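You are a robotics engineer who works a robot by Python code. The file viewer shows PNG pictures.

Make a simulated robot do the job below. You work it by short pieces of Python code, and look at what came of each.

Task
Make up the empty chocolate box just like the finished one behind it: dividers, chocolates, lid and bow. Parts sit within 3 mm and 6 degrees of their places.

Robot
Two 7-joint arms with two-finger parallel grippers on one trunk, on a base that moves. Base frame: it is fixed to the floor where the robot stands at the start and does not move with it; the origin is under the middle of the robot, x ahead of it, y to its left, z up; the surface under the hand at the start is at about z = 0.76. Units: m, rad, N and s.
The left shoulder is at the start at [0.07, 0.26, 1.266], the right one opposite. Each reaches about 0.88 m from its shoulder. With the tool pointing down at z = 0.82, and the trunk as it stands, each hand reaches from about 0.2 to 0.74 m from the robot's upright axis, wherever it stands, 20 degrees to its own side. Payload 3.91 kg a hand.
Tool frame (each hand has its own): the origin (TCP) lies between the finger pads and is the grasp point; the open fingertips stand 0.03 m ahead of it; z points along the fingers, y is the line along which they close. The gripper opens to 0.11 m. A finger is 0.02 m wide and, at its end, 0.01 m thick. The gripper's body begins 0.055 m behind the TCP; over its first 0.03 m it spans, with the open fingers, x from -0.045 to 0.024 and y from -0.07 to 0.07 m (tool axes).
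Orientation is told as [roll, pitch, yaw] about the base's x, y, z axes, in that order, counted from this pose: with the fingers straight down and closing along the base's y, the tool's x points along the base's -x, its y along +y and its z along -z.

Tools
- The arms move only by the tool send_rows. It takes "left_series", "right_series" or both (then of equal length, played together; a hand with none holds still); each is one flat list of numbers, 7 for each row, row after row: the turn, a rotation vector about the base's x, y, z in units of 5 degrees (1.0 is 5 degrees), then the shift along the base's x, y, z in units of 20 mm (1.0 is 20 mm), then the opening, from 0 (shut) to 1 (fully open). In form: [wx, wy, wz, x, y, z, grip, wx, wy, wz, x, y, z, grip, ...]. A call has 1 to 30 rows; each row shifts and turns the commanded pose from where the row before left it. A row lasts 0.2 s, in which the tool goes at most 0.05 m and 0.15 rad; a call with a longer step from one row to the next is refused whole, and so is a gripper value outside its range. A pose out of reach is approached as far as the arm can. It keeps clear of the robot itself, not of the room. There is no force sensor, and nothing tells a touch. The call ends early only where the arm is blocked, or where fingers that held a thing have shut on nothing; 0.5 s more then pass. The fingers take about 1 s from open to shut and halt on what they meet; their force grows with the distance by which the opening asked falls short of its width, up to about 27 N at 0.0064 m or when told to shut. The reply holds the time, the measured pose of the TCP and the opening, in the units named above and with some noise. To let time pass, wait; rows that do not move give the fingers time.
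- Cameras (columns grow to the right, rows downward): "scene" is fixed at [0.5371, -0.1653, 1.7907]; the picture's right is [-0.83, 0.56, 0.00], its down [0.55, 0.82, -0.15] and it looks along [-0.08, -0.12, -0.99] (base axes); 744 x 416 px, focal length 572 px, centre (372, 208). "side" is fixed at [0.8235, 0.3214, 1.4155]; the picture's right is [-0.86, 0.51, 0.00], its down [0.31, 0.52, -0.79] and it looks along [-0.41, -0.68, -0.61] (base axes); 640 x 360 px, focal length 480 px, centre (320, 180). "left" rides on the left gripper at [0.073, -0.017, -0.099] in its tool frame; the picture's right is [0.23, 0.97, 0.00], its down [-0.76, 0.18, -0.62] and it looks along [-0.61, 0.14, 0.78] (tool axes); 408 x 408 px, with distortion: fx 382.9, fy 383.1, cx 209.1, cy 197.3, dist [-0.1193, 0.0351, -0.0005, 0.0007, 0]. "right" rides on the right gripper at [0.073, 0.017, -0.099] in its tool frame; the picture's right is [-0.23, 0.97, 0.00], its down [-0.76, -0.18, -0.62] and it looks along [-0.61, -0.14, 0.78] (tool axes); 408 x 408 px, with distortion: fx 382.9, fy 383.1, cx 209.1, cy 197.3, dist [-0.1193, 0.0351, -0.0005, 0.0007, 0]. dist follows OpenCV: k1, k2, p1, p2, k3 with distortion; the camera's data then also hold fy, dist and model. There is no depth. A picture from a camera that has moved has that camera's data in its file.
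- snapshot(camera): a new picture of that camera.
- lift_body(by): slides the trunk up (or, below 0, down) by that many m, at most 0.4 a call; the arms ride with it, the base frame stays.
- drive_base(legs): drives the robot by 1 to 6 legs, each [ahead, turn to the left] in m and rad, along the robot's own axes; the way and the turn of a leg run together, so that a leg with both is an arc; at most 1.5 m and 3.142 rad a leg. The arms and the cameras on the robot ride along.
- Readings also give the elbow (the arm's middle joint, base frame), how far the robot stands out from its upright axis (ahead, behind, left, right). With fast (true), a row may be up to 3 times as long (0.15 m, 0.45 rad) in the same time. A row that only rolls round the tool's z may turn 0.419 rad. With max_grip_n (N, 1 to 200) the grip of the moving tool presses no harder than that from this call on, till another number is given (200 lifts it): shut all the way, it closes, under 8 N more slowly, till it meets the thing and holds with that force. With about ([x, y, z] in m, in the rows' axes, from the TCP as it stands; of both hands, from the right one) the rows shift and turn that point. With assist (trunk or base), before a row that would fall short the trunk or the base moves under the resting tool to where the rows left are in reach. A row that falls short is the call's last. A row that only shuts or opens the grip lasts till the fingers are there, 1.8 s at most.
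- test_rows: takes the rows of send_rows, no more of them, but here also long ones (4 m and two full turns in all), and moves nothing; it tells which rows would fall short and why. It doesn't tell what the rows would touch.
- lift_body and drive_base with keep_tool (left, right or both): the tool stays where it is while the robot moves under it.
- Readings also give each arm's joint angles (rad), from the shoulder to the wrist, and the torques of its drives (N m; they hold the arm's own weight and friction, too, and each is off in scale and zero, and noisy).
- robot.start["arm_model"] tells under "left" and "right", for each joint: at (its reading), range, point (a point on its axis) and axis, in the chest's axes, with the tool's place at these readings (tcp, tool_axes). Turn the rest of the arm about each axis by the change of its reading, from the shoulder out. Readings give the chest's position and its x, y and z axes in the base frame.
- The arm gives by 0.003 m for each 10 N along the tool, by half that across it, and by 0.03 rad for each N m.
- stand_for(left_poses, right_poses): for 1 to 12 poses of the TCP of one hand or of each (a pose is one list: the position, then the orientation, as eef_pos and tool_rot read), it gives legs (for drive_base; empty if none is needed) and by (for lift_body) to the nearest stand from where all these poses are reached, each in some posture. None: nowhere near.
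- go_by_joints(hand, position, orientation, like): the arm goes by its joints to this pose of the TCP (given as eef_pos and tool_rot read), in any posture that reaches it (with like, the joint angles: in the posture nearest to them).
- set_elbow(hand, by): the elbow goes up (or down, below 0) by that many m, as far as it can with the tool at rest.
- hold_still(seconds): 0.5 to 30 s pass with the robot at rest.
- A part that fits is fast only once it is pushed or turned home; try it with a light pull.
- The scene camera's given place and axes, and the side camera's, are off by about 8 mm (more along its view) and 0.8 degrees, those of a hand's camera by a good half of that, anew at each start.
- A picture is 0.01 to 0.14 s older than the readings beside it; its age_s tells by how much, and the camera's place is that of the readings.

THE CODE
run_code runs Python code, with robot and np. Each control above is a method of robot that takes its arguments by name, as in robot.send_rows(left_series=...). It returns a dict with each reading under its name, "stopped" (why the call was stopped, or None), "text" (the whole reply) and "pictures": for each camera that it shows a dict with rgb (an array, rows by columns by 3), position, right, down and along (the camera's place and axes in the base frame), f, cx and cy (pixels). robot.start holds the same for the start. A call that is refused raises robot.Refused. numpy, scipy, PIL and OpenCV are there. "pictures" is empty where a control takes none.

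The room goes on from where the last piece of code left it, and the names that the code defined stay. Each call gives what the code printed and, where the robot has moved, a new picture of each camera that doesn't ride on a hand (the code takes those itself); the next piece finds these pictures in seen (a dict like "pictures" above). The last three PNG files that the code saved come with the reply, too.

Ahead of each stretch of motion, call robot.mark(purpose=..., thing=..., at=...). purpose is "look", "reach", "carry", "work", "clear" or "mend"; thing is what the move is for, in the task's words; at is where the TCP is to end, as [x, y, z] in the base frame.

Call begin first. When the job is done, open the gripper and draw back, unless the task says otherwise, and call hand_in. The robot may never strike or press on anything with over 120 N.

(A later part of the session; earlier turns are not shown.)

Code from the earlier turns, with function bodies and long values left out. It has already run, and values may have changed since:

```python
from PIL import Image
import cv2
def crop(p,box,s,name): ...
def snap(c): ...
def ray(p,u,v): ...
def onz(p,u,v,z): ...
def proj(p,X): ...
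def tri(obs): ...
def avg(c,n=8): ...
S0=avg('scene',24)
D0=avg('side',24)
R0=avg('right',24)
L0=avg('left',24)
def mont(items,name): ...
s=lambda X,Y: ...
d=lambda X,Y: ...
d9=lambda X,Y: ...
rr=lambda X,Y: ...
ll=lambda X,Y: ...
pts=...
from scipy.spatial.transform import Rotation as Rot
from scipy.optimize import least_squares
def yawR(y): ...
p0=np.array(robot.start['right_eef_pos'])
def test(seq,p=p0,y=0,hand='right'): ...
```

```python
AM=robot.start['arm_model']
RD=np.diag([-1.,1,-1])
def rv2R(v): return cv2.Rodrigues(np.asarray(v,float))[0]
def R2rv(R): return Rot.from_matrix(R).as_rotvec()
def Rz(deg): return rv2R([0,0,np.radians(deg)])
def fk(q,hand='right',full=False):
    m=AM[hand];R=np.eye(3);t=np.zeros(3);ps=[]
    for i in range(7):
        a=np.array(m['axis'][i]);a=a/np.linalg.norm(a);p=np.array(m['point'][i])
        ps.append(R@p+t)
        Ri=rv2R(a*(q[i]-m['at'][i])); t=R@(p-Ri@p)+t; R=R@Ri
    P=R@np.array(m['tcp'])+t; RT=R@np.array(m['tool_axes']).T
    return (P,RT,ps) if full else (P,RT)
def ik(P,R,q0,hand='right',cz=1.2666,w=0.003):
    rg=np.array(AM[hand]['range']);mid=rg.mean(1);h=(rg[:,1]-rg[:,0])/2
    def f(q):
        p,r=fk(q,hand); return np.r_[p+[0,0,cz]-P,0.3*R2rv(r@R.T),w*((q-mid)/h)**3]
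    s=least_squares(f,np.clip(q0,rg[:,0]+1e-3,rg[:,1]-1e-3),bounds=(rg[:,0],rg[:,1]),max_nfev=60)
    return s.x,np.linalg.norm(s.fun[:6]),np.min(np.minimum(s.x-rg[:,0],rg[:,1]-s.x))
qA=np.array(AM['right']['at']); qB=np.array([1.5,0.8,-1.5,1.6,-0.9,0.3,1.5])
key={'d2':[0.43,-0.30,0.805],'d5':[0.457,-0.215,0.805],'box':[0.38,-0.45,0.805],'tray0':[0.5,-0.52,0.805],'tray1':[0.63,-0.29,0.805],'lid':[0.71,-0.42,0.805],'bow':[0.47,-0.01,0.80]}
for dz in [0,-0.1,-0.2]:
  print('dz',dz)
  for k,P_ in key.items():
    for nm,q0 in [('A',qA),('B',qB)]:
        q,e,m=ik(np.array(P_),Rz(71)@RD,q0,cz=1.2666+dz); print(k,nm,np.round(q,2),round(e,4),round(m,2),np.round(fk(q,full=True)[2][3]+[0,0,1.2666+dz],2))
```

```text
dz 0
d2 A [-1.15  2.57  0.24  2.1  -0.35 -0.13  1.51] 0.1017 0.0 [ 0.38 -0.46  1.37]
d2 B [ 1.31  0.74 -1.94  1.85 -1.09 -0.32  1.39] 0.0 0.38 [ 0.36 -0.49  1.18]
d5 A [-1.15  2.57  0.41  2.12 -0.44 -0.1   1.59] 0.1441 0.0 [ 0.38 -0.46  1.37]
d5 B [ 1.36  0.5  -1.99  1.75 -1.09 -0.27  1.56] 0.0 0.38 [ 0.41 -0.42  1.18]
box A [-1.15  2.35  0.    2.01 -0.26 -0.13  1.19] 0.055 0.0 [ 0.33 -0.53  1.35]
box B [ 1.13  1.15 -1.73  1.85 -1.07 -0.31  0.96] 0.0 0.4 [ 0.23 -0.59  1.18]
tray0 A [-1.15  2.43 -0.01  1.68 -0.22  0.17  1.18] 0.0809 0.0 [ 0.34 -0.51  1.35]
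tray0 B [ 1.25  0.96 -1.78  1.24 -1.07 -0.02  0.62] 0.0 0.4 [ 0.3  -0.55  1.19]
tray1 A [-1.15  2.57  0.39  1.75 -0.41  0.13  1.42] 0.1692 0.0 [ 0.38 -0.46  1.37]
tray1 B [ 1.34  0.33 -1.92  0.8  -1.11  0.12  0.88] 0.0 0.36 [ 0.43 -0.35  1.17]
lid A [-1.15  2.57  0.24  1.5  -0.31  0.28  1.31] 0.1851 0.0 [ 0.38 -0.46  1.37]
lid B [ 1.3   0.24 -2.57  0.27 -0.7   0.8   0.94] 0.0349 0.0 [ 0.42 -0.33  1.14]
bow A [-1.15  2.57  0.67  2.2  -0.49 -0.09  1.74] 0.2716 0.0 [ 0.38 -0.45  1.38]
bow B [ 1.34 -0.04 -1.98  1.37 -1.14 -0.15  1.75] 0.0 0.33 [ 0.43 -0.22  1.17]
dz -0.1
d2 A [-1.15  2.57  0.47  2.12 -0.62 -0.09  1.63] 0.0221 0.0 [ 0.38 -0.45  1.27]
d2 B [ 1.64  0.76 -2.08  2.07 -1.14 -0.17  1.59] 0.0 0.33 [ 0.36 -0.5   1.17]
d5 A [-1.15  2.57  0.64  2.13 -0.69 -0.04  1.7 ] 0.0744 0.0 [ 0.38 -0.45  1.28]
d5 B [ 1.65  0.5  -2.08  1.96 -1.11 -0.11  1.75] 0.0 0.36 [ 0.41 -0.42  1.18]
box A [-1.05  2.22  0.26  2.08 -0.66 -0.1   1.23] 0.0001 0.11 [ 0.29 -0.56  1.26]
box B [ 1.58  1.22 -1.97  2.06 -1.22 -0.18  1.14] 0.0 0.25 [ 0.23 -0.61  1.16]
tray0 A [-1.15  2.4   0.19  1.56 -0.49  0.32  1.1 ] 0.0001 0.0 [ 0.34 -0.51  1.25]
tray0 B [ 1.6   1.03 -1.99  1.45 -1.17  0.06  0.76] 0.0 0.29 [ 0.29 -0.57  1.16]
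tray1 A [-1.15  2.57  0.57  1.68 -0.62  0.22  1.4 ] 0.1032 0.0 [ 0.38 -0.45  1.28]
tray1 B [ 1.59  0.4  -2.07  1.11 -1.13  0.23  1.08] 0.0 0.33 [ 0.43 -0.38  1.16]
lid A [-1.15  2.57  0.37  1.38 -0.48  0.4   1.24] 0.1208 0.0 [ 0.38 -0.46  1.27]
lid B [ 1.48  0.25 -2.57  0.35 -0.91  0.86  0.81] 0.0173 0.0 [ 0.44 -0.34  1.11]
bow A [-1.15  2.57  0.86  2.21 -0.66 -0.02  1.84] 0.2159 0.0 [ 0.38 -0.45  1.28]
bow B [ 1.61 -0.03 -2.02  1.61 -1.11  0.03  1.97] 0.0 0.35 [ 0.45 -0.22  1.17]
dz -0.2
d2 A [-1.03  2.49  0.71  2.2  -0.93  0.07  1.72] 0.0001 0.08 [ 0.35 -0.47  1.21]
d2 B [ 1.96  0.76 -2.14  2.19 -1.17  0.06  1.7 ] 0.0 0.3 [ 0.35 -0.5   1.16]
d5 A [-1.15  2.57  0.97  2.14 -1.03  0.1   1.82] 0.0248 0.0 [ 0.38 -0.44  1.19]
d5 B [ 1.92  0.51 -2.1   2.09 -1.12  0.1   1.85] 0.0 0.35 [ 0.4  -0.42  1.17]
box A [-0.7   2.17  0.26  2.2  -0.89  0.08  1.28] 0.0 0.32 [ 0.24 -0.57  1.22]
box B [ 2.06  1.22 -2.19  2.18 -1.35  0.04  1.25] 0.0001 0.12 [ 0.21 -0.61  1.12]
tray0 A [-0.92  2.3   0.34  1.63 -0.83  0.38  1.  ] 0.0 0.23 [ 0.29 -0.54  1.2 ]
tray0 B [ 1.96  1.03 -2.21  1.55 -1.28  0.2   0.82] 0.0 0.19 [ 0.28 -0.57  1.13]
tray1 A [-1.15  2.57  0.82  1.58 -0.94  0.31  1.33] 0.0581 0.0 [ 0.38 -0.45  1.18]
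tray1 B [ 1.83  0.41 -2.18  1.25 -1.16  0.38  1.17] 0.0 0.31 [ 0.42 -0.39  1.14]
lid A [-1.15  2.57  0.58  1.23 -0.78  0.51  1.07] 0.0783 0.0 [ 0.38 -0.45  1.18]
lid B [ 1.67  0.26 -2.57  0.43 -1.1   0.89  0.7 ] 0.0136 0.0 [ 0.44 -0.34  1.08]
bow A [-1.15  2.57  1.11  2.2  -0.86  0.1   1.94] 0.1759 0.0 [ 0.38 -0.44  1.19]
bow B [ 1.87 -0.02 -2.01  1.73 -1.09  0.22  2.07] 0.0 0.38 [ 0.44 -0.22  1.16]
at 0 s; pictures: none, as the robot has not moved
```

```python
Y1=np.radians(161);Y2=np.radians(71)
poses=[key['d2']+[0,0,Y1],key['d5']+[0,0,Y1],[0.33,-0.49,0.805,0,0,Y2],key['box']+[0,0,Y1],key['tray1']+[0,0,Y2],[0.715,-0.425,0.805,0,0,Y2],[0.715,-0.425,0.9,0,0,Y2],key['bow']+[0,0,Y2]]
r=robot.stand_for(right_poses=poses); print(r['text'])
for dx,dz in [(0.06,0),(0.08,0),(0.05,-0.06),(0.06,-0.06)]:
  print(dx,dz)
  for k,P_ in list(key.items())+[('boxc',[0.33,-0.49,0.88]),('d2h',[0.43,-0.3,0.92])]:
        q,e,m=ik(np.array(P_)-[dx,0,0],Rz(161)@RD,qB,cz=1.2666+dz); print(k,np.round(q,2),round(e,4),round(m,2))
for u,v in [(383,0),(412,100),(468,290),(505,400)]: print('edge',onz(S0,u,v,0.76))
for u,v in [(468,225),(490,165),(560,135),(670,250)]: print('base',onz(S0,u,v,0.1))
print('corner',onz(S0,107,63,0.76),onz(S0,185,415,0.76))
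b=onz(L0,304,170,0.775);print('rod',b)
for z in [0.95,1.0,1.03,1.05]: print(z,onz(L0,351,304,z))
for i in range(3): p=snap('right');print(p['position'],p['along'])
```

```text
legs: [[0.0, 0.321], [0.2372, 0.0], [0.0, -0.321]]
by: 0.0
0.06 0
d2 [ 1.28  0.8  -1.97  2.04 -1.1  -0.45 -0.06] 0.0 0.36
d5 [ 1.34  0.52 -2.03  1.96 -1.1  -0.39  0.14] 0.0 0.37
box [ 0.97  1.26 -1.63  2.01 -1.05 -0.42 -0.59] 0.0 0.41
tray0 [ 1.18  1.11 -1.72  1.49 -1.06 -0.13 -0.88] 0.0 0.41
tray1 [ 1.35  0.5  -1.92  1.24 -1.09 -0.04 -0.47] 0.0 0.38
lid [ 1.34  0.32 -2.36  0.44 -0.89  0.61 -0.8 ] 0.0002 0.21
bow [ 1.35 -0.04 -2.03  1.6  -1.13 -0.24  0.4 ] 0.0 0.34
boxc [ 0.85  1.52 -1.36  2.22 -1.17 -0.33 -0.61] 0.0001 0.29
d2h [ 1.69  0.8  -2.13  2.31 -1.15 -0.25  0.2 ] 0.0 0.21
0.08 0
d2 [ 1.26  0.81 -1.98  2.1  -1.11 -0.5  -0.02] 0.0 0.36
d5 [ 1.34  0.53 -2.05  2.02 -1.1  -0.43  0.2 ] 0.0 0.37
box [ 0.9   1.29 -1.58  2.06 -1.04 -0.45 -0.6 ] 0.0 0.43
tray0 [ 1.15  1.16 -1.7   1.57 -1.05 -0.16 -0.86] 0.0 0.41
tray1 [ 1.35  0.54 -1.92  1.35 -1.08 -0.08 -0.42] 0.0 0.38
lid [ 1.32  0.43 -1.99  0.58 -1.08  0.29 -0.97] 0.0001 0.39
bow [ 1.35 -0.04 -2.04  1.66 -1.13 -0.27  0.46] 0.0 0.34
boxc [ 0.44  1.56 -1.    2.26 -1.13 -0.35 -0.62] 0.0001 0.25
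d2h [ 1.69  0.8  -2.15  2.38 -1.15 -0.29  0.25] 0.0001 0.14
0.05 -0.06
d2 [ 1.5   0.79 -2.06  2.16 -1.13 -0.34  0.07] 0.0 0.33
d5 [ 1.53  0.52 -2.09  2.07 -1.11 -0.28  0.26] 0.0 0.36
box [ 1.29  1.3  -1.81  2.13 -1.17 -0.32 -0.47] 0.0 0.3
tray0 [ 1.43  1.14 -1.87  1.59 -1.14 -0.07 -0.8 ] 0.0 0.33
tray1 [ 1.51  0.51 -2.01  1.34 -1.11  0.05 -0.39] 0.0 0.36
lid [ 1.45  0.36 -2.25  0.52 -1.06  0.54 -0.9 ] 0.0001 0.32
bow [ 1.52 -0.04 -2.04  1.71 -1.11 -0.12  0.5 ] 0.0 0.36
boxc [ 1.06  1.55 -1.33  2.31 -1.38 -0.18 -0.5 ] 0.0001 0.09
d2h [ 1.89  0.79 -2.15  2.36 -1.17 -0.08  0.25] 0.0001 0.15
0.06 -0.06
d2 [ 1.49  0.8  -2.07  2.2  -1.14 -0.36  0.09] 0.0 0.32
d5 [ 1.53  0.52 -2.09  2.1  -1.11 -0.3   0.29] 0.0 0.36
box [ 1.27  1.32 -1.79  2.16 -1.17 -0.34 -0.46] 0.0 0.29
tray0 [ 1.42  1.17 -1.86  1.62 -1.14 -0.08 -0.79] 0.0 0.32
tray1 [ 1.52  0.53 -2.01  1.39 -1.11  0.03 -0.36] 0.0 0.36
lid [ 1.45  0.42 -2.1   0.61 -1.12  0.39 -0.93] 0.0001 0.35
bow [ 1.52 -0.05 -2.05  1.75 -1.11 -0.13  0.54] 0.0 0.36
boxc [-0.45  1.91 -0.2   2.33 -0.86 -0.2  -0.51] 0.0 0.18
d2h [ 1.9   0.8  -2.16  2.4  -1.16 -0.1   0.28] 0.0001 0.11
edge [ 0.2087 -0.6161  0.76  ]
edge [ 0.2758 -0.4198  0.76  ]
edge [ 0.3924 -0.0733  0.76  ]
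edge [0.4484 0.1169 0.76  ]
base [ 0.1891 -0.1708  0.1   ]
base [ 0.0283 -0.2827  0.1   ]
base [-0.2032 -0.2398  0.1   ]
base [-0.2639  0.2232  0.1   ]
corner [ 0.714 -0.802  0.76 ] [ 0.9227 -0.1715  0.76  ]
rod [0.6331 0.1371 0.775 ]
0.95 [0.6782 0.1747 0.95  ]
1.0 [0.6172 0.1282 1.    ]
1.03 [0.5806 0.1003 1.03  ]
1.05 [0.5562 0.0818 1.05  ]
[ 0.3403 -0.4631  1.1779] [ 0.6076 -0.1413 -0.7816]
[ 0.3403 -0.4631  1.1779] [ 0.6076 -0.1413 -0.7816]
[ 0.3403 -0.4631  1.1779] [ 0.6076 -0.1413 -0.7816]
at 0 s; pictures: scene, side
```

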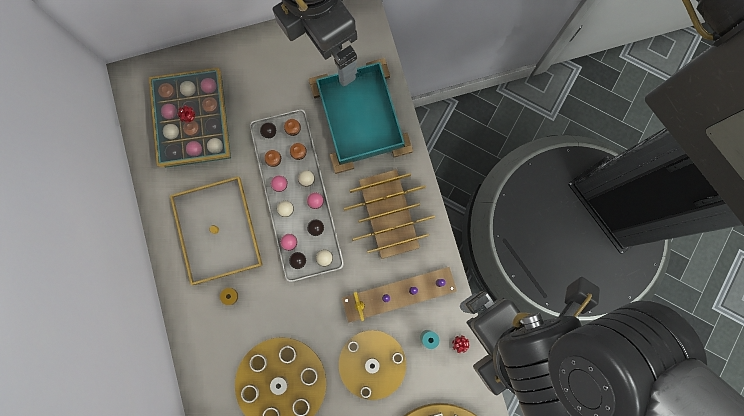

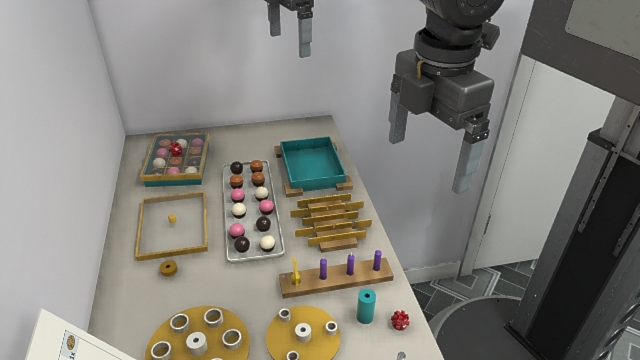

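```python
print(robot.stand_for(right_poses=poses[:-1])['text'])
print(robot.stand_for(right_poses=poses[:5])['text'])
print(robot.stand_for(right_poses=poses[-1:])['text'])
a=snap('right')['rgb'].astype(float);b=snap('right')['rgb'].astype(float);print(np.std(a-b))
print(test([([0.36,0.22,1.10],20)],p=np.array(robot.start['left_eef_pos']),hand='left'))
```

```text
legs: [[0.225, 0.0]]
by: 0.0
legs: [[0.075, 0.0]]
by: 0.0
legs: []
by: 0.0
4.399416942542099
every row is in reach
at 0 s; pictures: scene, side
```

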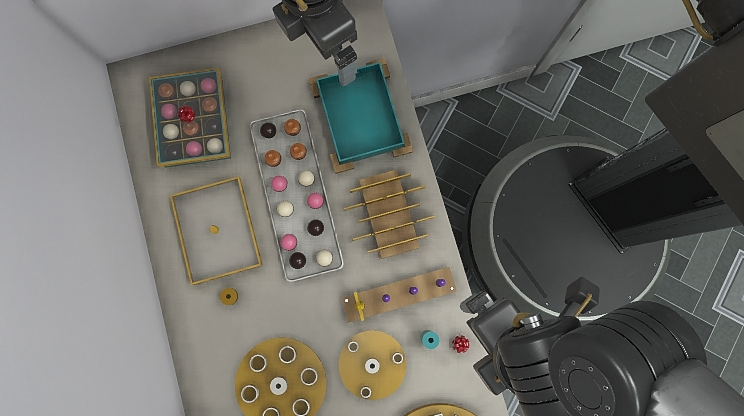

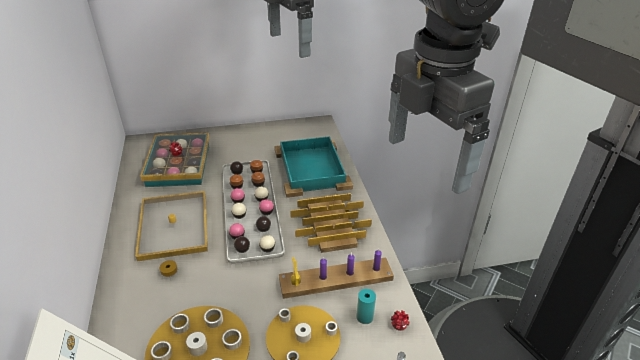

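```python
robot.mark(purpose='reach',thing='first long divider',at=[0.43,-0.30,0.81])
r=robot.drive_base(legs=[[0.085,0.0]]); print(r['text'])
V={}
def eul2R(e): return Rot.from_euler('xyz',e).as_matrix()@RD
def keep(name,r,n=10):
    p=avg('right',n); p['P']=np.array(r['right_eef_pos']); p['R']=eul2R(r['right_tool_rot']); p['open']=r['right_opening']; p['q']=np.array(r['right_joint angles']); p['r']={k:v for k,v in r.items() if k not in('pictures','text')}
    V[name]=p; return p
keep('v1',r)
bx=r['robot x, y, heading'][0]
q,e,m=ik(np.array([0.49-bx,-0.41,0.96]),Rz(161)@RD,qB);print(q,e,m)
```

```text
time: 1.7
left_eef_pos: [0.5411, -0.0332, 1.091]
left_tool_rot: [0.001, 0.0, -0.001]
left_opening: 0.1102
left_joint angles: [2.089, -0.106, -1.967, 1.709, -1.051, 0.452, -2.882]
left_joint torques: [28.14, 4.45, 2.34, -2.7, -0.3, -0.03, -0.01]
left_elbow: [0.4858, 0.1895, 1.4439]
right_eef_pos: [0.498, -0.4791, 1.079]
right_tool_rot: [-0.001, 0.0, 0.0]
right_opening: 0.11
right_joint angles: [-0.504, 2.267, 0.162, 2.054, -0.902, 0.333, 2.41]
right_joint torques: [19.98, 13.31, 3.84, -3.29, -0.02, 0.1, 0.07]
right_elbow: [0.3011, -0.5458, 1.4692]
trunk travel left (down, up): [-0.776, 0.164]
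robot x, y, heading: [0.0856, -0.0012, 0.004]
stands out: [0.504, 0.284, 0.323, 0.631]
chest position: [0.0845, -0.0004, 1.266]
chest axes: [[1.0, 0.0002, 0.0006], [-0.0002, 1.0, 0.0005], [-0.0006, -0.0005, 1.0]]
[ 1.8403  1.0864 -2.1216  2.1286 -1.2408 -0.0554 -0.2406] 3.3383726116751e-05 0.22525376973070288
at 2 s; pictures: scene, side
```

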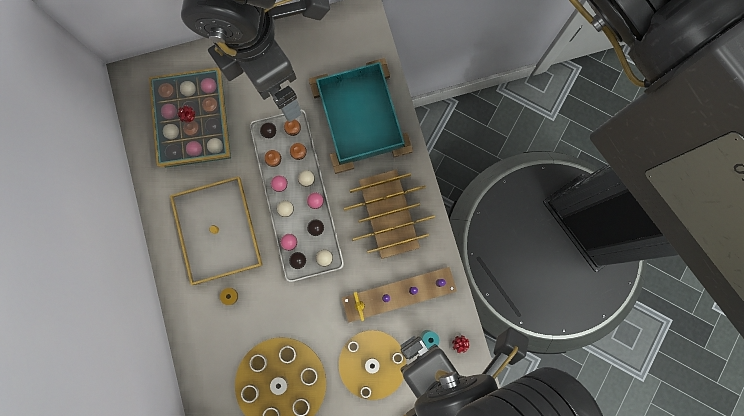

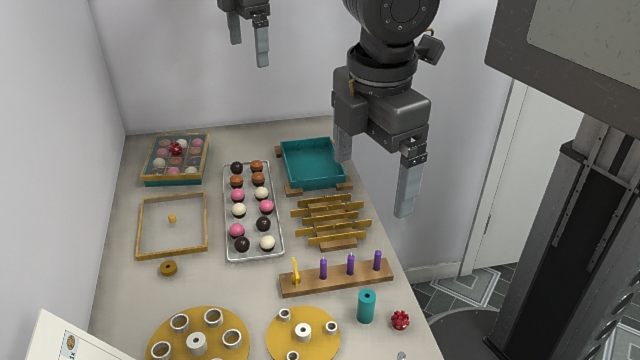

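```python
S1=avg('scene',24);D1=avg('side',16)
robot.mark(purpose='reach',thing='first long divider',at=[0.43,-0.30,0.81])
r=robot.go_by_joints(hand='right',position=[0.49,-0.41,0.96],orientation=[0,0,float(Y1)],like=[float(x) for x in q]); print(r['text'])
p=keep('v2',r); crop(p,(0,0,408,408),3,'a.png')
```

```text
time: 3.4
left_eef_pos: [0.5411, -0.0322, 1.0894]
left_tool_rot: [0.0, 0.002, -0.001]
left_opening: 0.1102
left_joint angles: [2.089, -0.106, -1.967, 1.709, -1.051, 0.45, -2.88]
left_joint torques: [28.65, 5.2, 2.32, -3.2, -0.24, 0.04, 0.02]
left_elbow: [0.4833, 0.191, 1.4421]
right_eef_pos: [0.4664, -0.529, 1.0796]
right_tool_rot: [-0.001, -0.041, 0.078]
right_opening: 0.11
right_joint angles: [-0.3, 2.161, -0.038, 2.058, -0.934, 0.298, 2.173]
right_joint torques: [15.89, 16.27, 3.89, -3.44, 0.07, 0.12, 0.08]
right_elbow: [0.2424, -0.5779, 1.4598]
trunk travel left (down, up): [-0.777, 0.163]
robot x, y, heading: [0.0853, -0.0012, 0.004]
stands out: [0.505, 0.284, 0.324, 0.655]
chest position: [0.0839, 0.0007, 1.2664]
chest axes: [[1.0, 0.0, -0.0009], [0.0, 1.0, -0.0007], [0.0009, 0.0007, 1.0]]
stopped (right hand): the arm was blocked; the commanded pose is now the measured one
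at 3 s; pictures: scene, side, a.png
```

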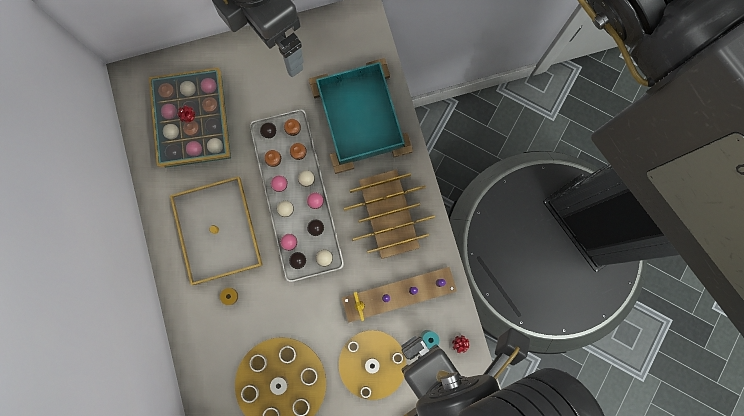

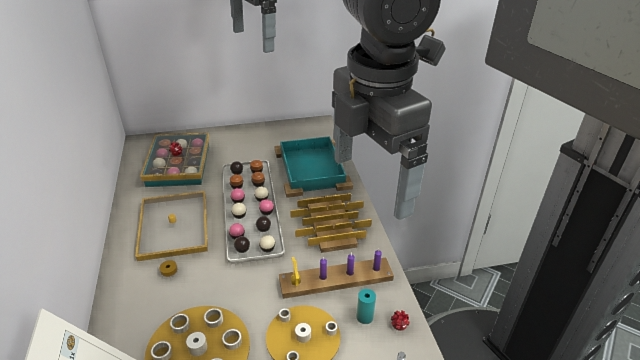

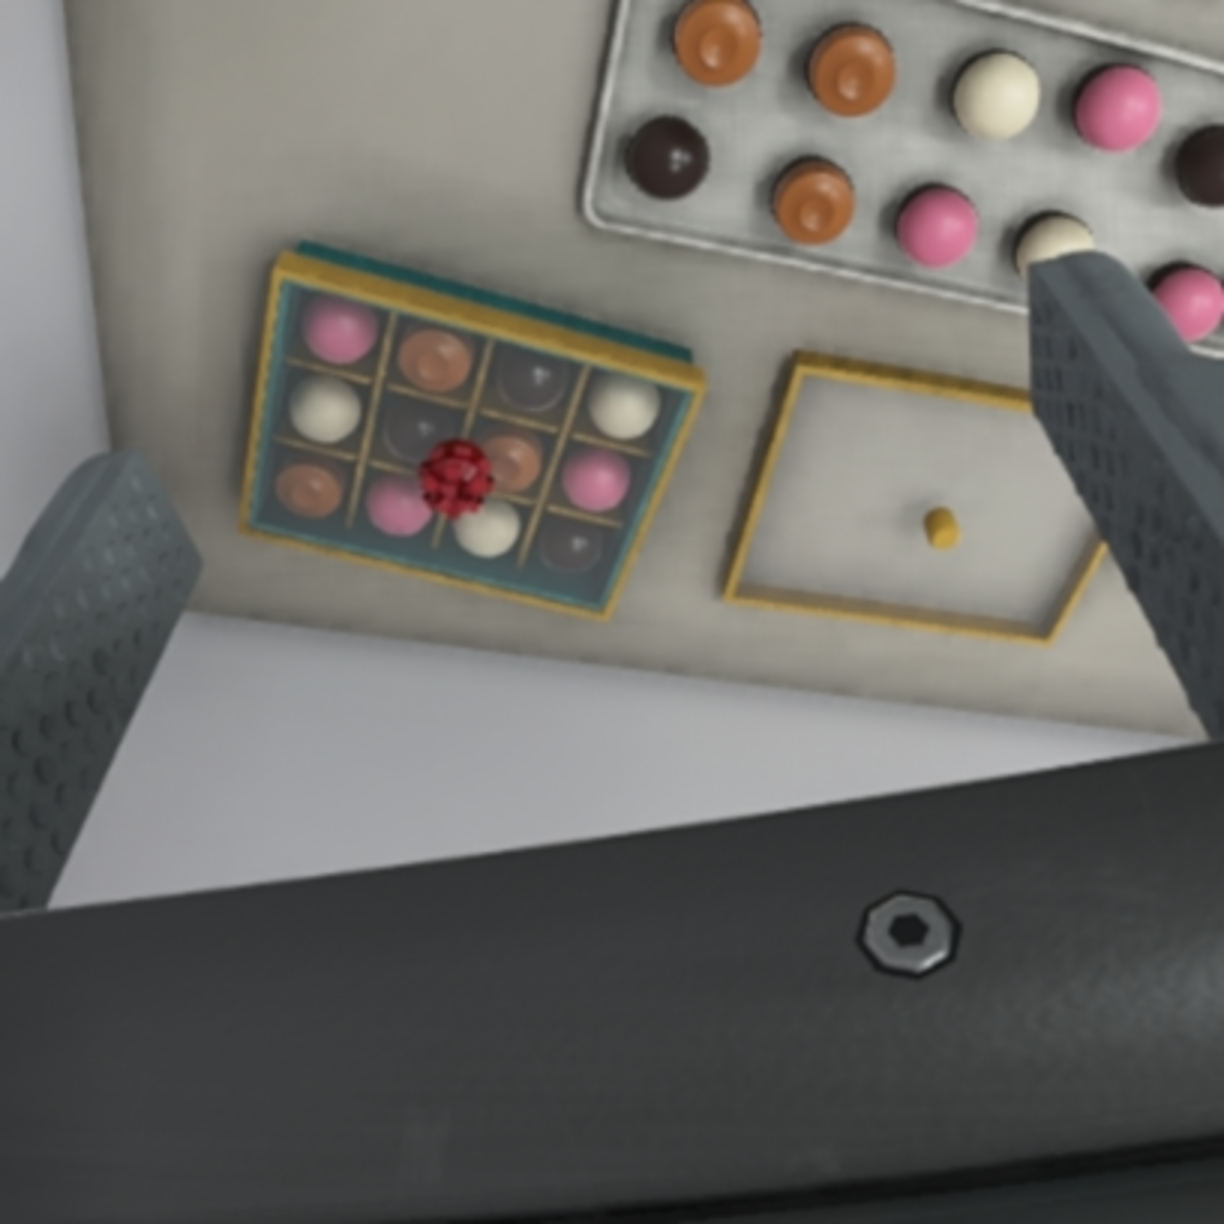

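```python
TH=np.radians(-18.6); A_=np.array([np.cos(TH),np.sin(TH),0]);B_=np.array([-np.sin(TH),np.cos(TH),0])
ab=lambda X:np.array([np.dot(X,A_),np.dot(X,B_),X[2]])
for u,v in [(415,107),(528,78)]: print('wall/floor',ab(onz(S1,u,v,0)))
for u,v in [(107,63),(270,22)]: print('table end',ab(onz(S0,u,v,0.76)))
print('wall/floor side',ab(onz(D0,415,284,0)),ab(onz(D0,458,277,0)))
print('elbow now',ab(np.array(r['right_elbow'])),'start',ab(np.array(robot.start['right_elbow'])))
print('card',tri([(D0,44,310),(L0,168,223)]))
key2={'d2':[0.43,-0.30,0.805],'d5':[0.457,-0.215,0.805],'d2h':[0.43,-0.30,0.88],'boxh':[0.36,-0.44,0.88],'boxc':[0.325,-0.49,0.87],'boxc0':[0.325,-0.49,0.80],'boxc2':[0.40,-0.515,0.80],'tray0':[0.5,-0.52,0.805],'tray1':[0.63,-0.29,0.805],'lid':[0.71,-0.42,0.805],'bow':[0.47,-0.01,0.80]}
def ikw(P,R,q0,st):
    Rb=Rz(st[2]);o=np.array([st[0],st[1],0])
    q,e,m=ik(Rb.T@(np.array(P)-o),Rb.T@R,q0,cz=1.2666+st[3])
    return q,e,m,Rb@(fk(q,full=True)[2][3]+[0,0,1.2666+st[3]])+o
for st,q0 in [((0.085,0,30,0.03),qB),((0.04,-0.012,30,0.0),qB),((0.13,0.11,10,0),qB),((0.0,-0.03,45,-0.18),qA),((0.03,-0.02,50,-0.12),qA)]:
    print(st,'shoulder',ab(Rz(st[2])@[0.07,-0.26,0]+[st[0],st[1],0]))
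    for k,P_ in key2.items():
        q,e,m,el=ikw(P_,Rz(116)@RD,q0,st); print('  ',k,np.round(q,2),round(e,3),round(m,2),np.round(ab(el),2))
```

```text
wall/floor [ 0.2695 -0.5239  0.    ]
wall/floor [-0.1147 -0.5211  0.    ]
table end [ 0.9325 -0.5323  0.76  ]
table end [ 0.6151 -0.531   0.76  ]
wall/floor side [ 0.0711 -0.5278  0.    ] [-0.1027 -0.525   0.    ]
elbow now [ 0.4141 -0.4704  1.4598] start [ 0.3823 -0.4507  1.4698]
card (array([ 0.8299, -0.0829,  0.8811]), [0.13140761410577698, 0.1314076141057769])
(0.085, 0, 30, 0.03) shoulder [ 0.3219 -0.0923  0.    ]
   d2 [ 0.02  1.42 -1.16  2.25 -0.61 -0.75  0.45] 0.0 0.26 [ 0.61 -0.33  1.21]
   d5 [ 0.68  1.18 -1.61  2.26 -0.99 -0.78  0.91] 0.0 0.25 [ 0.65 -0.24  1.16]
   d2h [ 0.09  1.57 -1.09  2.47 -0.81 -0.72  0.67] 0.0 0.04 [ 0.62 -0.33  1.27]
   boxh [-0.27  1.79 -1.63  2.28  0.37 -0.46 -0.12] 0.0 0.23 [ 0.61 -0.33  1.35]
   boxc [-0.38  1.72 -1.75  2.15  0.61 -0.35 -0.19] 0.0 0.36 [ 0.61 -0.34  1.32]
   boxc0 [-0.37  1.56 -1.65  1.98  0.48 -0.37 -0.12] 0.0 0.54 [ 0.6  -0.35  1.26]
   boxc2 [-0.26  1.64 -1.55  1.86  0.24 -0.21  0.02] 0.0 0.65 [ 0.61 -0.34  1.29]
   tray0 [-0.11  1.67 -1.37  1.71 -0.1  -0.04  0.09] 0.0 0.8 [ 0.61 -0.34  1.3 ]
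   tray1 [ 0.75  1.31 -1.42  1.76 -0.95 -0.3   0.41] 0.0 0.51 [ 0.65 -0.26  1.21]
   lid [ 0.72  1.34 -1.37  1.24 -0.92  0.02 -0.03] 0.0 0.55 [ 0.65 -0.27  1.21]
   bow [ 1.2   0.49 -2.06  2.05 -1.11 -0.58  1.57] 0.0 0.36 [0.65 0.04 1.16]
(0.04, -0.012, 30, 0.0) shoulder [ 0.2831 -0.118   0.    ]
   d2 [ 0.29  1.45 -1.2   2.27 -0.86 -0.64  0.62] 0.0 0.24 [ 0.58 -0.34  1.2 ]
   d5 [ 0.96  1.19 -1.75  2.26 -1.08 -0.63  1.  ] 0.0 0.26 [ 0.63 -0.24  1.16]
   d2h [ 0.33  1.56 -1.03  2.48 -1.1  -0.54  0.85] 0.0 0.04 [ 0.58 -0.35  1.24]
   boxh [-0.13  1.92 -1.53  2.33  0.1  -0.41  0.04] 0.0 0.18 [ 0.57 -0.35  1.37]
   boxc [ 0.08  1.89 -1.9   2.22  0.25 -0.31 -0.11] 0.0 0.29 [ 0.55 -0.37  1.36]
   boxc0 [-0.28  1.69 -1.59  2.06  0.33 -0.36 -0.05] 0.0 0.45 [ 0.57 -0.37  1.28]
   boxc2 [-0.17  1.74 -1.48  1.91  0.08 -0.17  0.07] 0.0 0.6 [ 0.57 -0.36  1.3 ]
   tray0 [-0.01  1.72 -1.28  1.72 -0.28  0.01  0.11] 0.0 0.79 [ 0.57 -0.36  1.3 ]
   tray1 [ 1.02  1.28 -1.59  1.68 -1.04 -0.21  0.42] 0.0 0.43 [ 0.63 -0.26  1.19]
   lid [ 1.01  1.28 -1.57  1.11 -1.01  0.09 -0.07] 0.0 0.45 [ 0.63 -0.26  1.19]
   bow [ 1.32  0.52 -2.05  2.02 -1.1  -0.45  1.51] 0.0 0.36 [0.62 0.02 1.17]
(0.13, 0.11, 10, 0) shoulder [ 0.274 -0.049  0.   ]
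   d2 [ 0.45  1.43 -1.28  2.2  -0.93 -0.56  0.28] 0.0 0.31 [ 0.49 -0.35  1.2 ]
   d5 [ 1.    1.15 -1.79  2.25 -1.08 -0.63  0.69] 0.0 0.26 [ 0.56 -0.27  1.16]
   d2h [ 0.67  1.53 -1.28  2.4  -1.15 -0.46  0.48] 0.0 0.11 [ 0.48 -0.36  1.24]
   boxh [ 0.09  1.92 -1.35  2.16 -0.3  -0.22 -0.13] 0.0 0.35 [ 0.45 -0.37  1.37]
   boxc [-0.05  1.93 -1.47  2.03 -0.04 -0.1  -0.24] 0.0 0.48 [ 0.46 -0.37  1.37]
   boxc0 [-0.12  1.74 -1.41  1.88 -0.04 -0.14 -0.25] 0.0 0.63 [ 0.46 -0.38  1.3 ]
   boxc2 [ 0.01  1.7  -1.24  1.72 -0.34 -0.01 -0.23] 0.0 0.79 [ 0.46 -0.38  1.29]
   tray0 [ 0.21  1.55 -0.99  1.49 -0.78  0.03 -0.33] 0.0 0.68 [ 0.48 -0.37  1.24]
   tray1 [ 1.18  1.11 -1.74  1.65 -1.06 -0.21  0.22] 0.0 0.4 [ 0.59 -0.25  1.19]
   lid [ 1.2   1.02 -1.75  0.95 -1.06  0.12 -0.3 ] 0.0 0.41 [ 0.6  -0.22  1.18]
   bow [ 1.31  0.37 -2.14  2.16 -1.12 -0.56  1.45] 0.0 0.35 [0.63 0.02 1.16]
(0.0, -0.03, 45, -0.18) shoulder [ 0.2736 -0.0813  0.    ]
   d2 [-0.22  2.25 -1.28  2.51 -0.   -0.25  0.52] 0.02 0.0 [ 0.58 -0.17  1.3 ]
   d5 [-0.6   2.4  -0.76  2.51 -0.02 -0.24  0.9 ] 0.028 0.0 [ 0.59 -0.05  1.29]
   d2h [-0.12  2.53 -1.35  2.51 -0.01  0.07  0.52] 0.034 0.0 [ 0.51 -0.15  1.38]
   boxh [-0.36  2.29 -2.18  2.44  0.77  0.11 -0.11] 0.0 0.07 [ 0.57 -0.16  1.31]
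   boxc [-0.17  2.19 -2.41  2.31  0.8   0.15 -0.18] 0.0 0.16 [ 0.56 -0.21  1.29]
   boxc0 [-0.35  1.92 -2.28  2.27  0.99 -0.04 -0.15] 0.0 0.25 [ 0.61 -0.23  1.2 ]
   boxc2 [-0.33  2.05 -2.05  2.09  0.75  0.09  0.12] 0.0 0.43 [ 0.6  -0.2   1.23]
   tray0 [-0.21  2.15 -1.79  1.89  0.41  0.27  0.32] 0.0 0.42 [ 0.59 -0.2   1.27]
   tray1 [ 0.08  2.   -0.75  1.98 -0.81  0.15  0.62] 0.0 0.53 [ 0.6  -0.23  1.22]
   lid [ 0.02  1.95 -0.9   1.44 -0.73  0.48  0.23] 0.0 0.62 [ 0.6  -0.23  1.2 ]
   bow [-1.02  2.43  0.57  2.46 -0.86 -0.16  1.81] 0.0 0.05 [0.6  0.05 1.22]
(0.03, -0.02, 50, -0.12) shoulder [ 0.3024 -0.0391  0.    ]
   d2 [ 0.22  2.02 -1.84  2.51  0.02 -0.5   0.3 ] 0.005 0.0 [ 0.62 -0.2   1.28]
   d5 [-0.58  2.04 -0.92  2.51 -0.01 -0.51  0.7 ] 0.025 0.0 [ 0.66 -0.08  1.26]
   d2h [ 0.13  2.29 -1.75  2.51  0.   -0.18  0.3 ] 0.033 0.0 [ 0.57 -0.18  1.37]
   boxh [ 0.14  2.15 -2.54  2.36  0.65 -0.03 -0.21] 0.0 0.03 [ 0.59 -0.21  1.33]
   boxc [-0.49  1.61 -2.57  2.19  1.47 -0.02 -0.18] 0.007 0.0 [ 0.65 -0.2   1.16]
   boxc0 [-0.78  1.52 -2.08  2.09  1.33 -0.17 -0.12] 0.0 0.13 [ 0.64 -0.22  1.13]
   boxc2 [-0.57  1.69 -2.13  1.94  1.12 -0.06  0.15] 0.0 0.35 [ 0.65 -0.18  1.17]
   tray0 [-0.38  1.87 -2.01  1.79  0.8   0.12  0.37] 0.0 0.56 [ 0.65 -0.16  1.23]
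   tray1 [ 0.3   1.97 -1.24  2.03 -0.6   0.01  0.57] 0.0 0.49 [ 0.63 -0.2   1.26]
   lid [ 0.18  1.93 -1.38  1.51 -0.39  0.41  0.33] 0.0 0.64 [ 0.64 -0.18  1.25]
   bow [-1.14  2.56  0.22  2.51 -0.5  -0.49  1.79] 0.001 0.0 [0.6  0.17 1.25]
at 3 s; pictures: none, as the robot has not moved
```

```python
robot.mark(purpose='mend',thing='stand with elbow room for the chocolate box',at=[0.645,-0.26,1.08])
r=robot.drive_base(legs=[[-0.05,0.55]]); print(r['text'])
p=keep('v3',r); print(ab(np.array(r['right_elbow'])))
S2=avg('scene',12);D2=avg('side',12)
y0=np.degrees(r['right_tool_rot'][2])
print(test([([0.53,-0.36,0.95],161.4),([0.43,-0.30,0.87],161.4),([0.43,-0.30,0.805],161.4),([0.43,-0.30,0.87],161.4),([0.397,-0.455,0.87],71.4),([0.397,-0.455,0.80],71.4)],p=p['P'],y=y0))
crop(p,(0,0,408,408),2,'a.png')
```

```text
time: 5.5
left_eef_pos: [0.4437, 0.1983, 1.0899]
left_tool_rot: [0.002, 0.003, 0.553]
left_opening: 0.1102
left_joint angles: [2.087, -0.108, -1.967, 1.707, -1.051, 0.45, -2.88]
left_joint torques: [27.69, 3.79, 2.25, -3.5, -0.39, 0.1, 0.04]
left_elbow: [0.2756, 0.359, 1.4407]
right_eef_pos: [0.6391, -0.2631, 1.0799]
right_tool_rot: [-0.001, -0.042, 0.629]
right_opening: 0.11
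right_joint angles: [-0.3, 2.162, -0.035, 2.061, -0.935, 0.298, 2.176]
right_joint torques: [16.29, 15.98, 4.06, -3.58, 0.14, 0.19, 0.02]
right_elbow: [0.4764, -0.4176, 1.4563]
trunk travel left (down, up): [-0.777, 0.163]
robot x, y, heading: [0.0355, -0.0157, 0.556]
stands out: [0.505, 0.284, 0.323, 0.657]
chest position: [0.0381, -0.014, 1.2657]
chest axes: [[0.8509, 0.5254, -0.0004], [-0.5254, 0.8509, 0.001], [0.0009, -0.0006, 1.0]]
[ 0.5847 -0.2438  1.4563]
every row is in reach
at 5 s; pictures: scene, side, a.png
```

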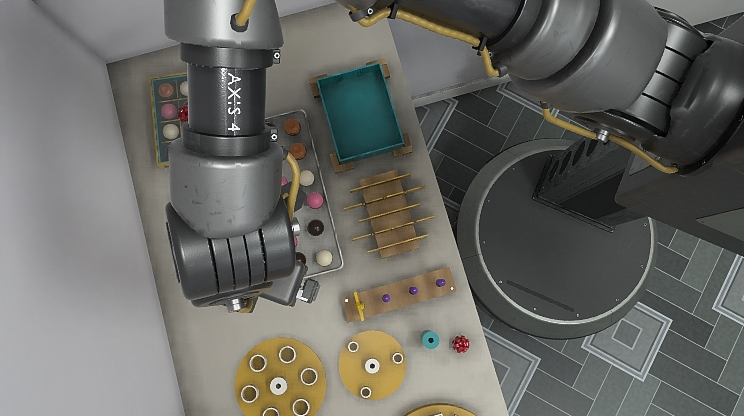

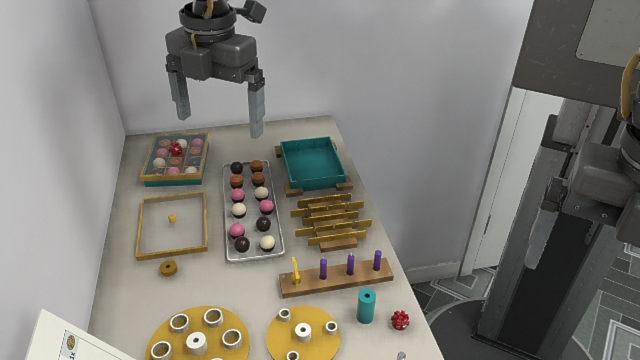

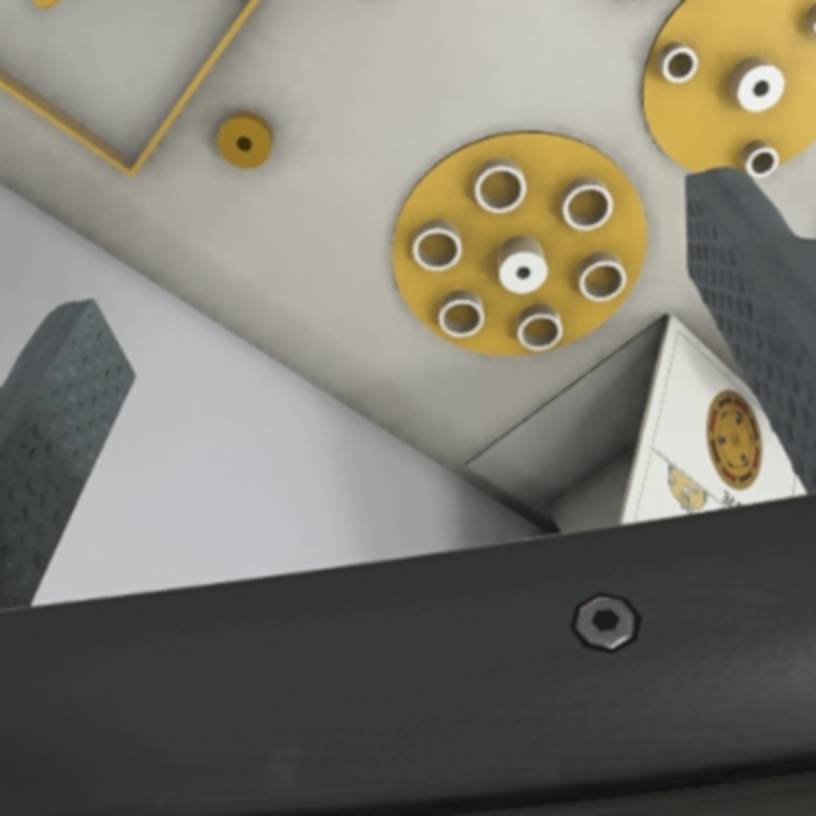

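```python
CP=p['P'].copy();CR=p['R'].copy();CG=1.0;LOG=[]
def oriR(o): return Rz(o)@RD if np.isscalar(o) else np.array(o)
def plan(wps,v=0.035,w=0.135,rad=0.02,ease=True):
    # wps: (pos, yaw or R or None, opening in m or None); corners are rounded
    Ps=[CP];Rs=[CR];Gs=[CG]
    for P_,o,g in wps:
        Ps.append(np.array(P_,float));Rs.append(Rs[-1] if o is None else oriR(o));Gs.append(Gs[-1] if g is None else g/0.11)
    dr=[R2rv(Rs[i+1]@Rs[i].T) for i in range(len(wps))]
    T=np.r_[0,np.cumsum([max(np.linalg.norm(Ps[i+1]-Ps[i])/v,np.linalg.norm(dr[i])/w,1e-3) for i in range(len(wps))])]
    if ease and T[-1]>1.0:
        n=int(np.ceil(T[-1]+1.0)); wt=np.ones(n); wt[0]=wt[-1]=0.5
    else: n=int(np.ceil(T[-1])); wt=np.ones(n)
    ts=np.cumsum(wt)/wt.sum()*T[-1]; out=[]
    for t in ts:
        i=min(np.searchsorted(T,t-1e-9)-1,len(wps)-1);i=max(i,0);f=min((t-T[i])/(T[i+1]-T[i]),1)
        out.append((Ps[i]+f*(Ps[i+1]-Ps[i]),rv2R(dr[i]*f)@Rs[i],Gs[i]+f*(Gs[i+1]-Gs[i])))
    return out
def rows_of(path):
    rows=[];P_,R_=CP,CR
    for P2,R2,g in path:
        rows+=[*(np.degrees(R2rv(R2@R_.T))/5),*((P2-P_)/0.02),min(max(g,0),1)];P_,R_=P2,R2
    return [float(x) for x in rows]
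def run(path,name=None,**kw):
    global CP,CR,CG,r
    assert len(path)<=30,len(path)
    r=robot.send_rows(right_series=rows_of(path),**kw)
    CP,CR,CG=path[-1][0].copy(),path[-1][1].copy(),path[-1][2]
    M=np.array(r['right_eef_pos']);MR=eul2R(r['right_tool_rot'])
    LOG.append((CP.copy(),CR.copy(),CG,{k:v for k,v in r.items() if k not in('pictures','text')}))
    print(f"t={r['time']} n={len(path)} pos={M} err={np.round((M-CP)*1000,1)} rot={np.round(R2rv(MR@CR.T)*1000,1)} open={r['right_opening']} elb_b={ab(np.array(r['right_elbow']))[1]:.2f} q={np.round(r['right_joint angles'],2)} cz={r['chest position'][2]}\n   tq={r['right_joint torques']}")
    extra=[l for l in r['text'].split('\n') if l.split(':')[0] not in r]
    if extra: print(extra)
    if name:
        p=keep(name,r);p['CP']=CP.copy();p['CR']=CR.copy()
    if r['stopped']:
        print('STOPPED',r['stopped'])
        if 'measured' in r['text']: CP,CR=M.copy(),MR.copy()
        raise RuntimeError('stopped')
    return r
def go(wps,name=None,v=0.035,w=0.135,ease=True,**kw): return run(plan(wps,v,w,ease=ease),name,**kw)
robot.mark(purpose='reach',thing='first long divider',at=[0.43,-0.30,0.81])
path=plan([([0.51,-0.39,0.96],161.4,0.016)])
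print(robot.test_rows(right_series=rows_of(path))['text'])
run(path,'v4'); crop(V['v4'],(0,0,408,330),3,'a.png')
```

```text
every row is in reach
t=9.5 n=18 pos=[ 0.5107 -0.391   0.9603] err=[ 0.7 -1.   0.3] rot=[-1.9  0.6  0. ] open=0.0161 elb_b=-0.33 q=[ 0.1   2.04 -0.96  2.26 -0.64 -0.07 -0.31] cz=1.2665
   tq=[6.51, 19.04, 2.13, -1.13, 0.11, 0.19, 0.04]
at 10 s; pictures: scene, side, a.png
```

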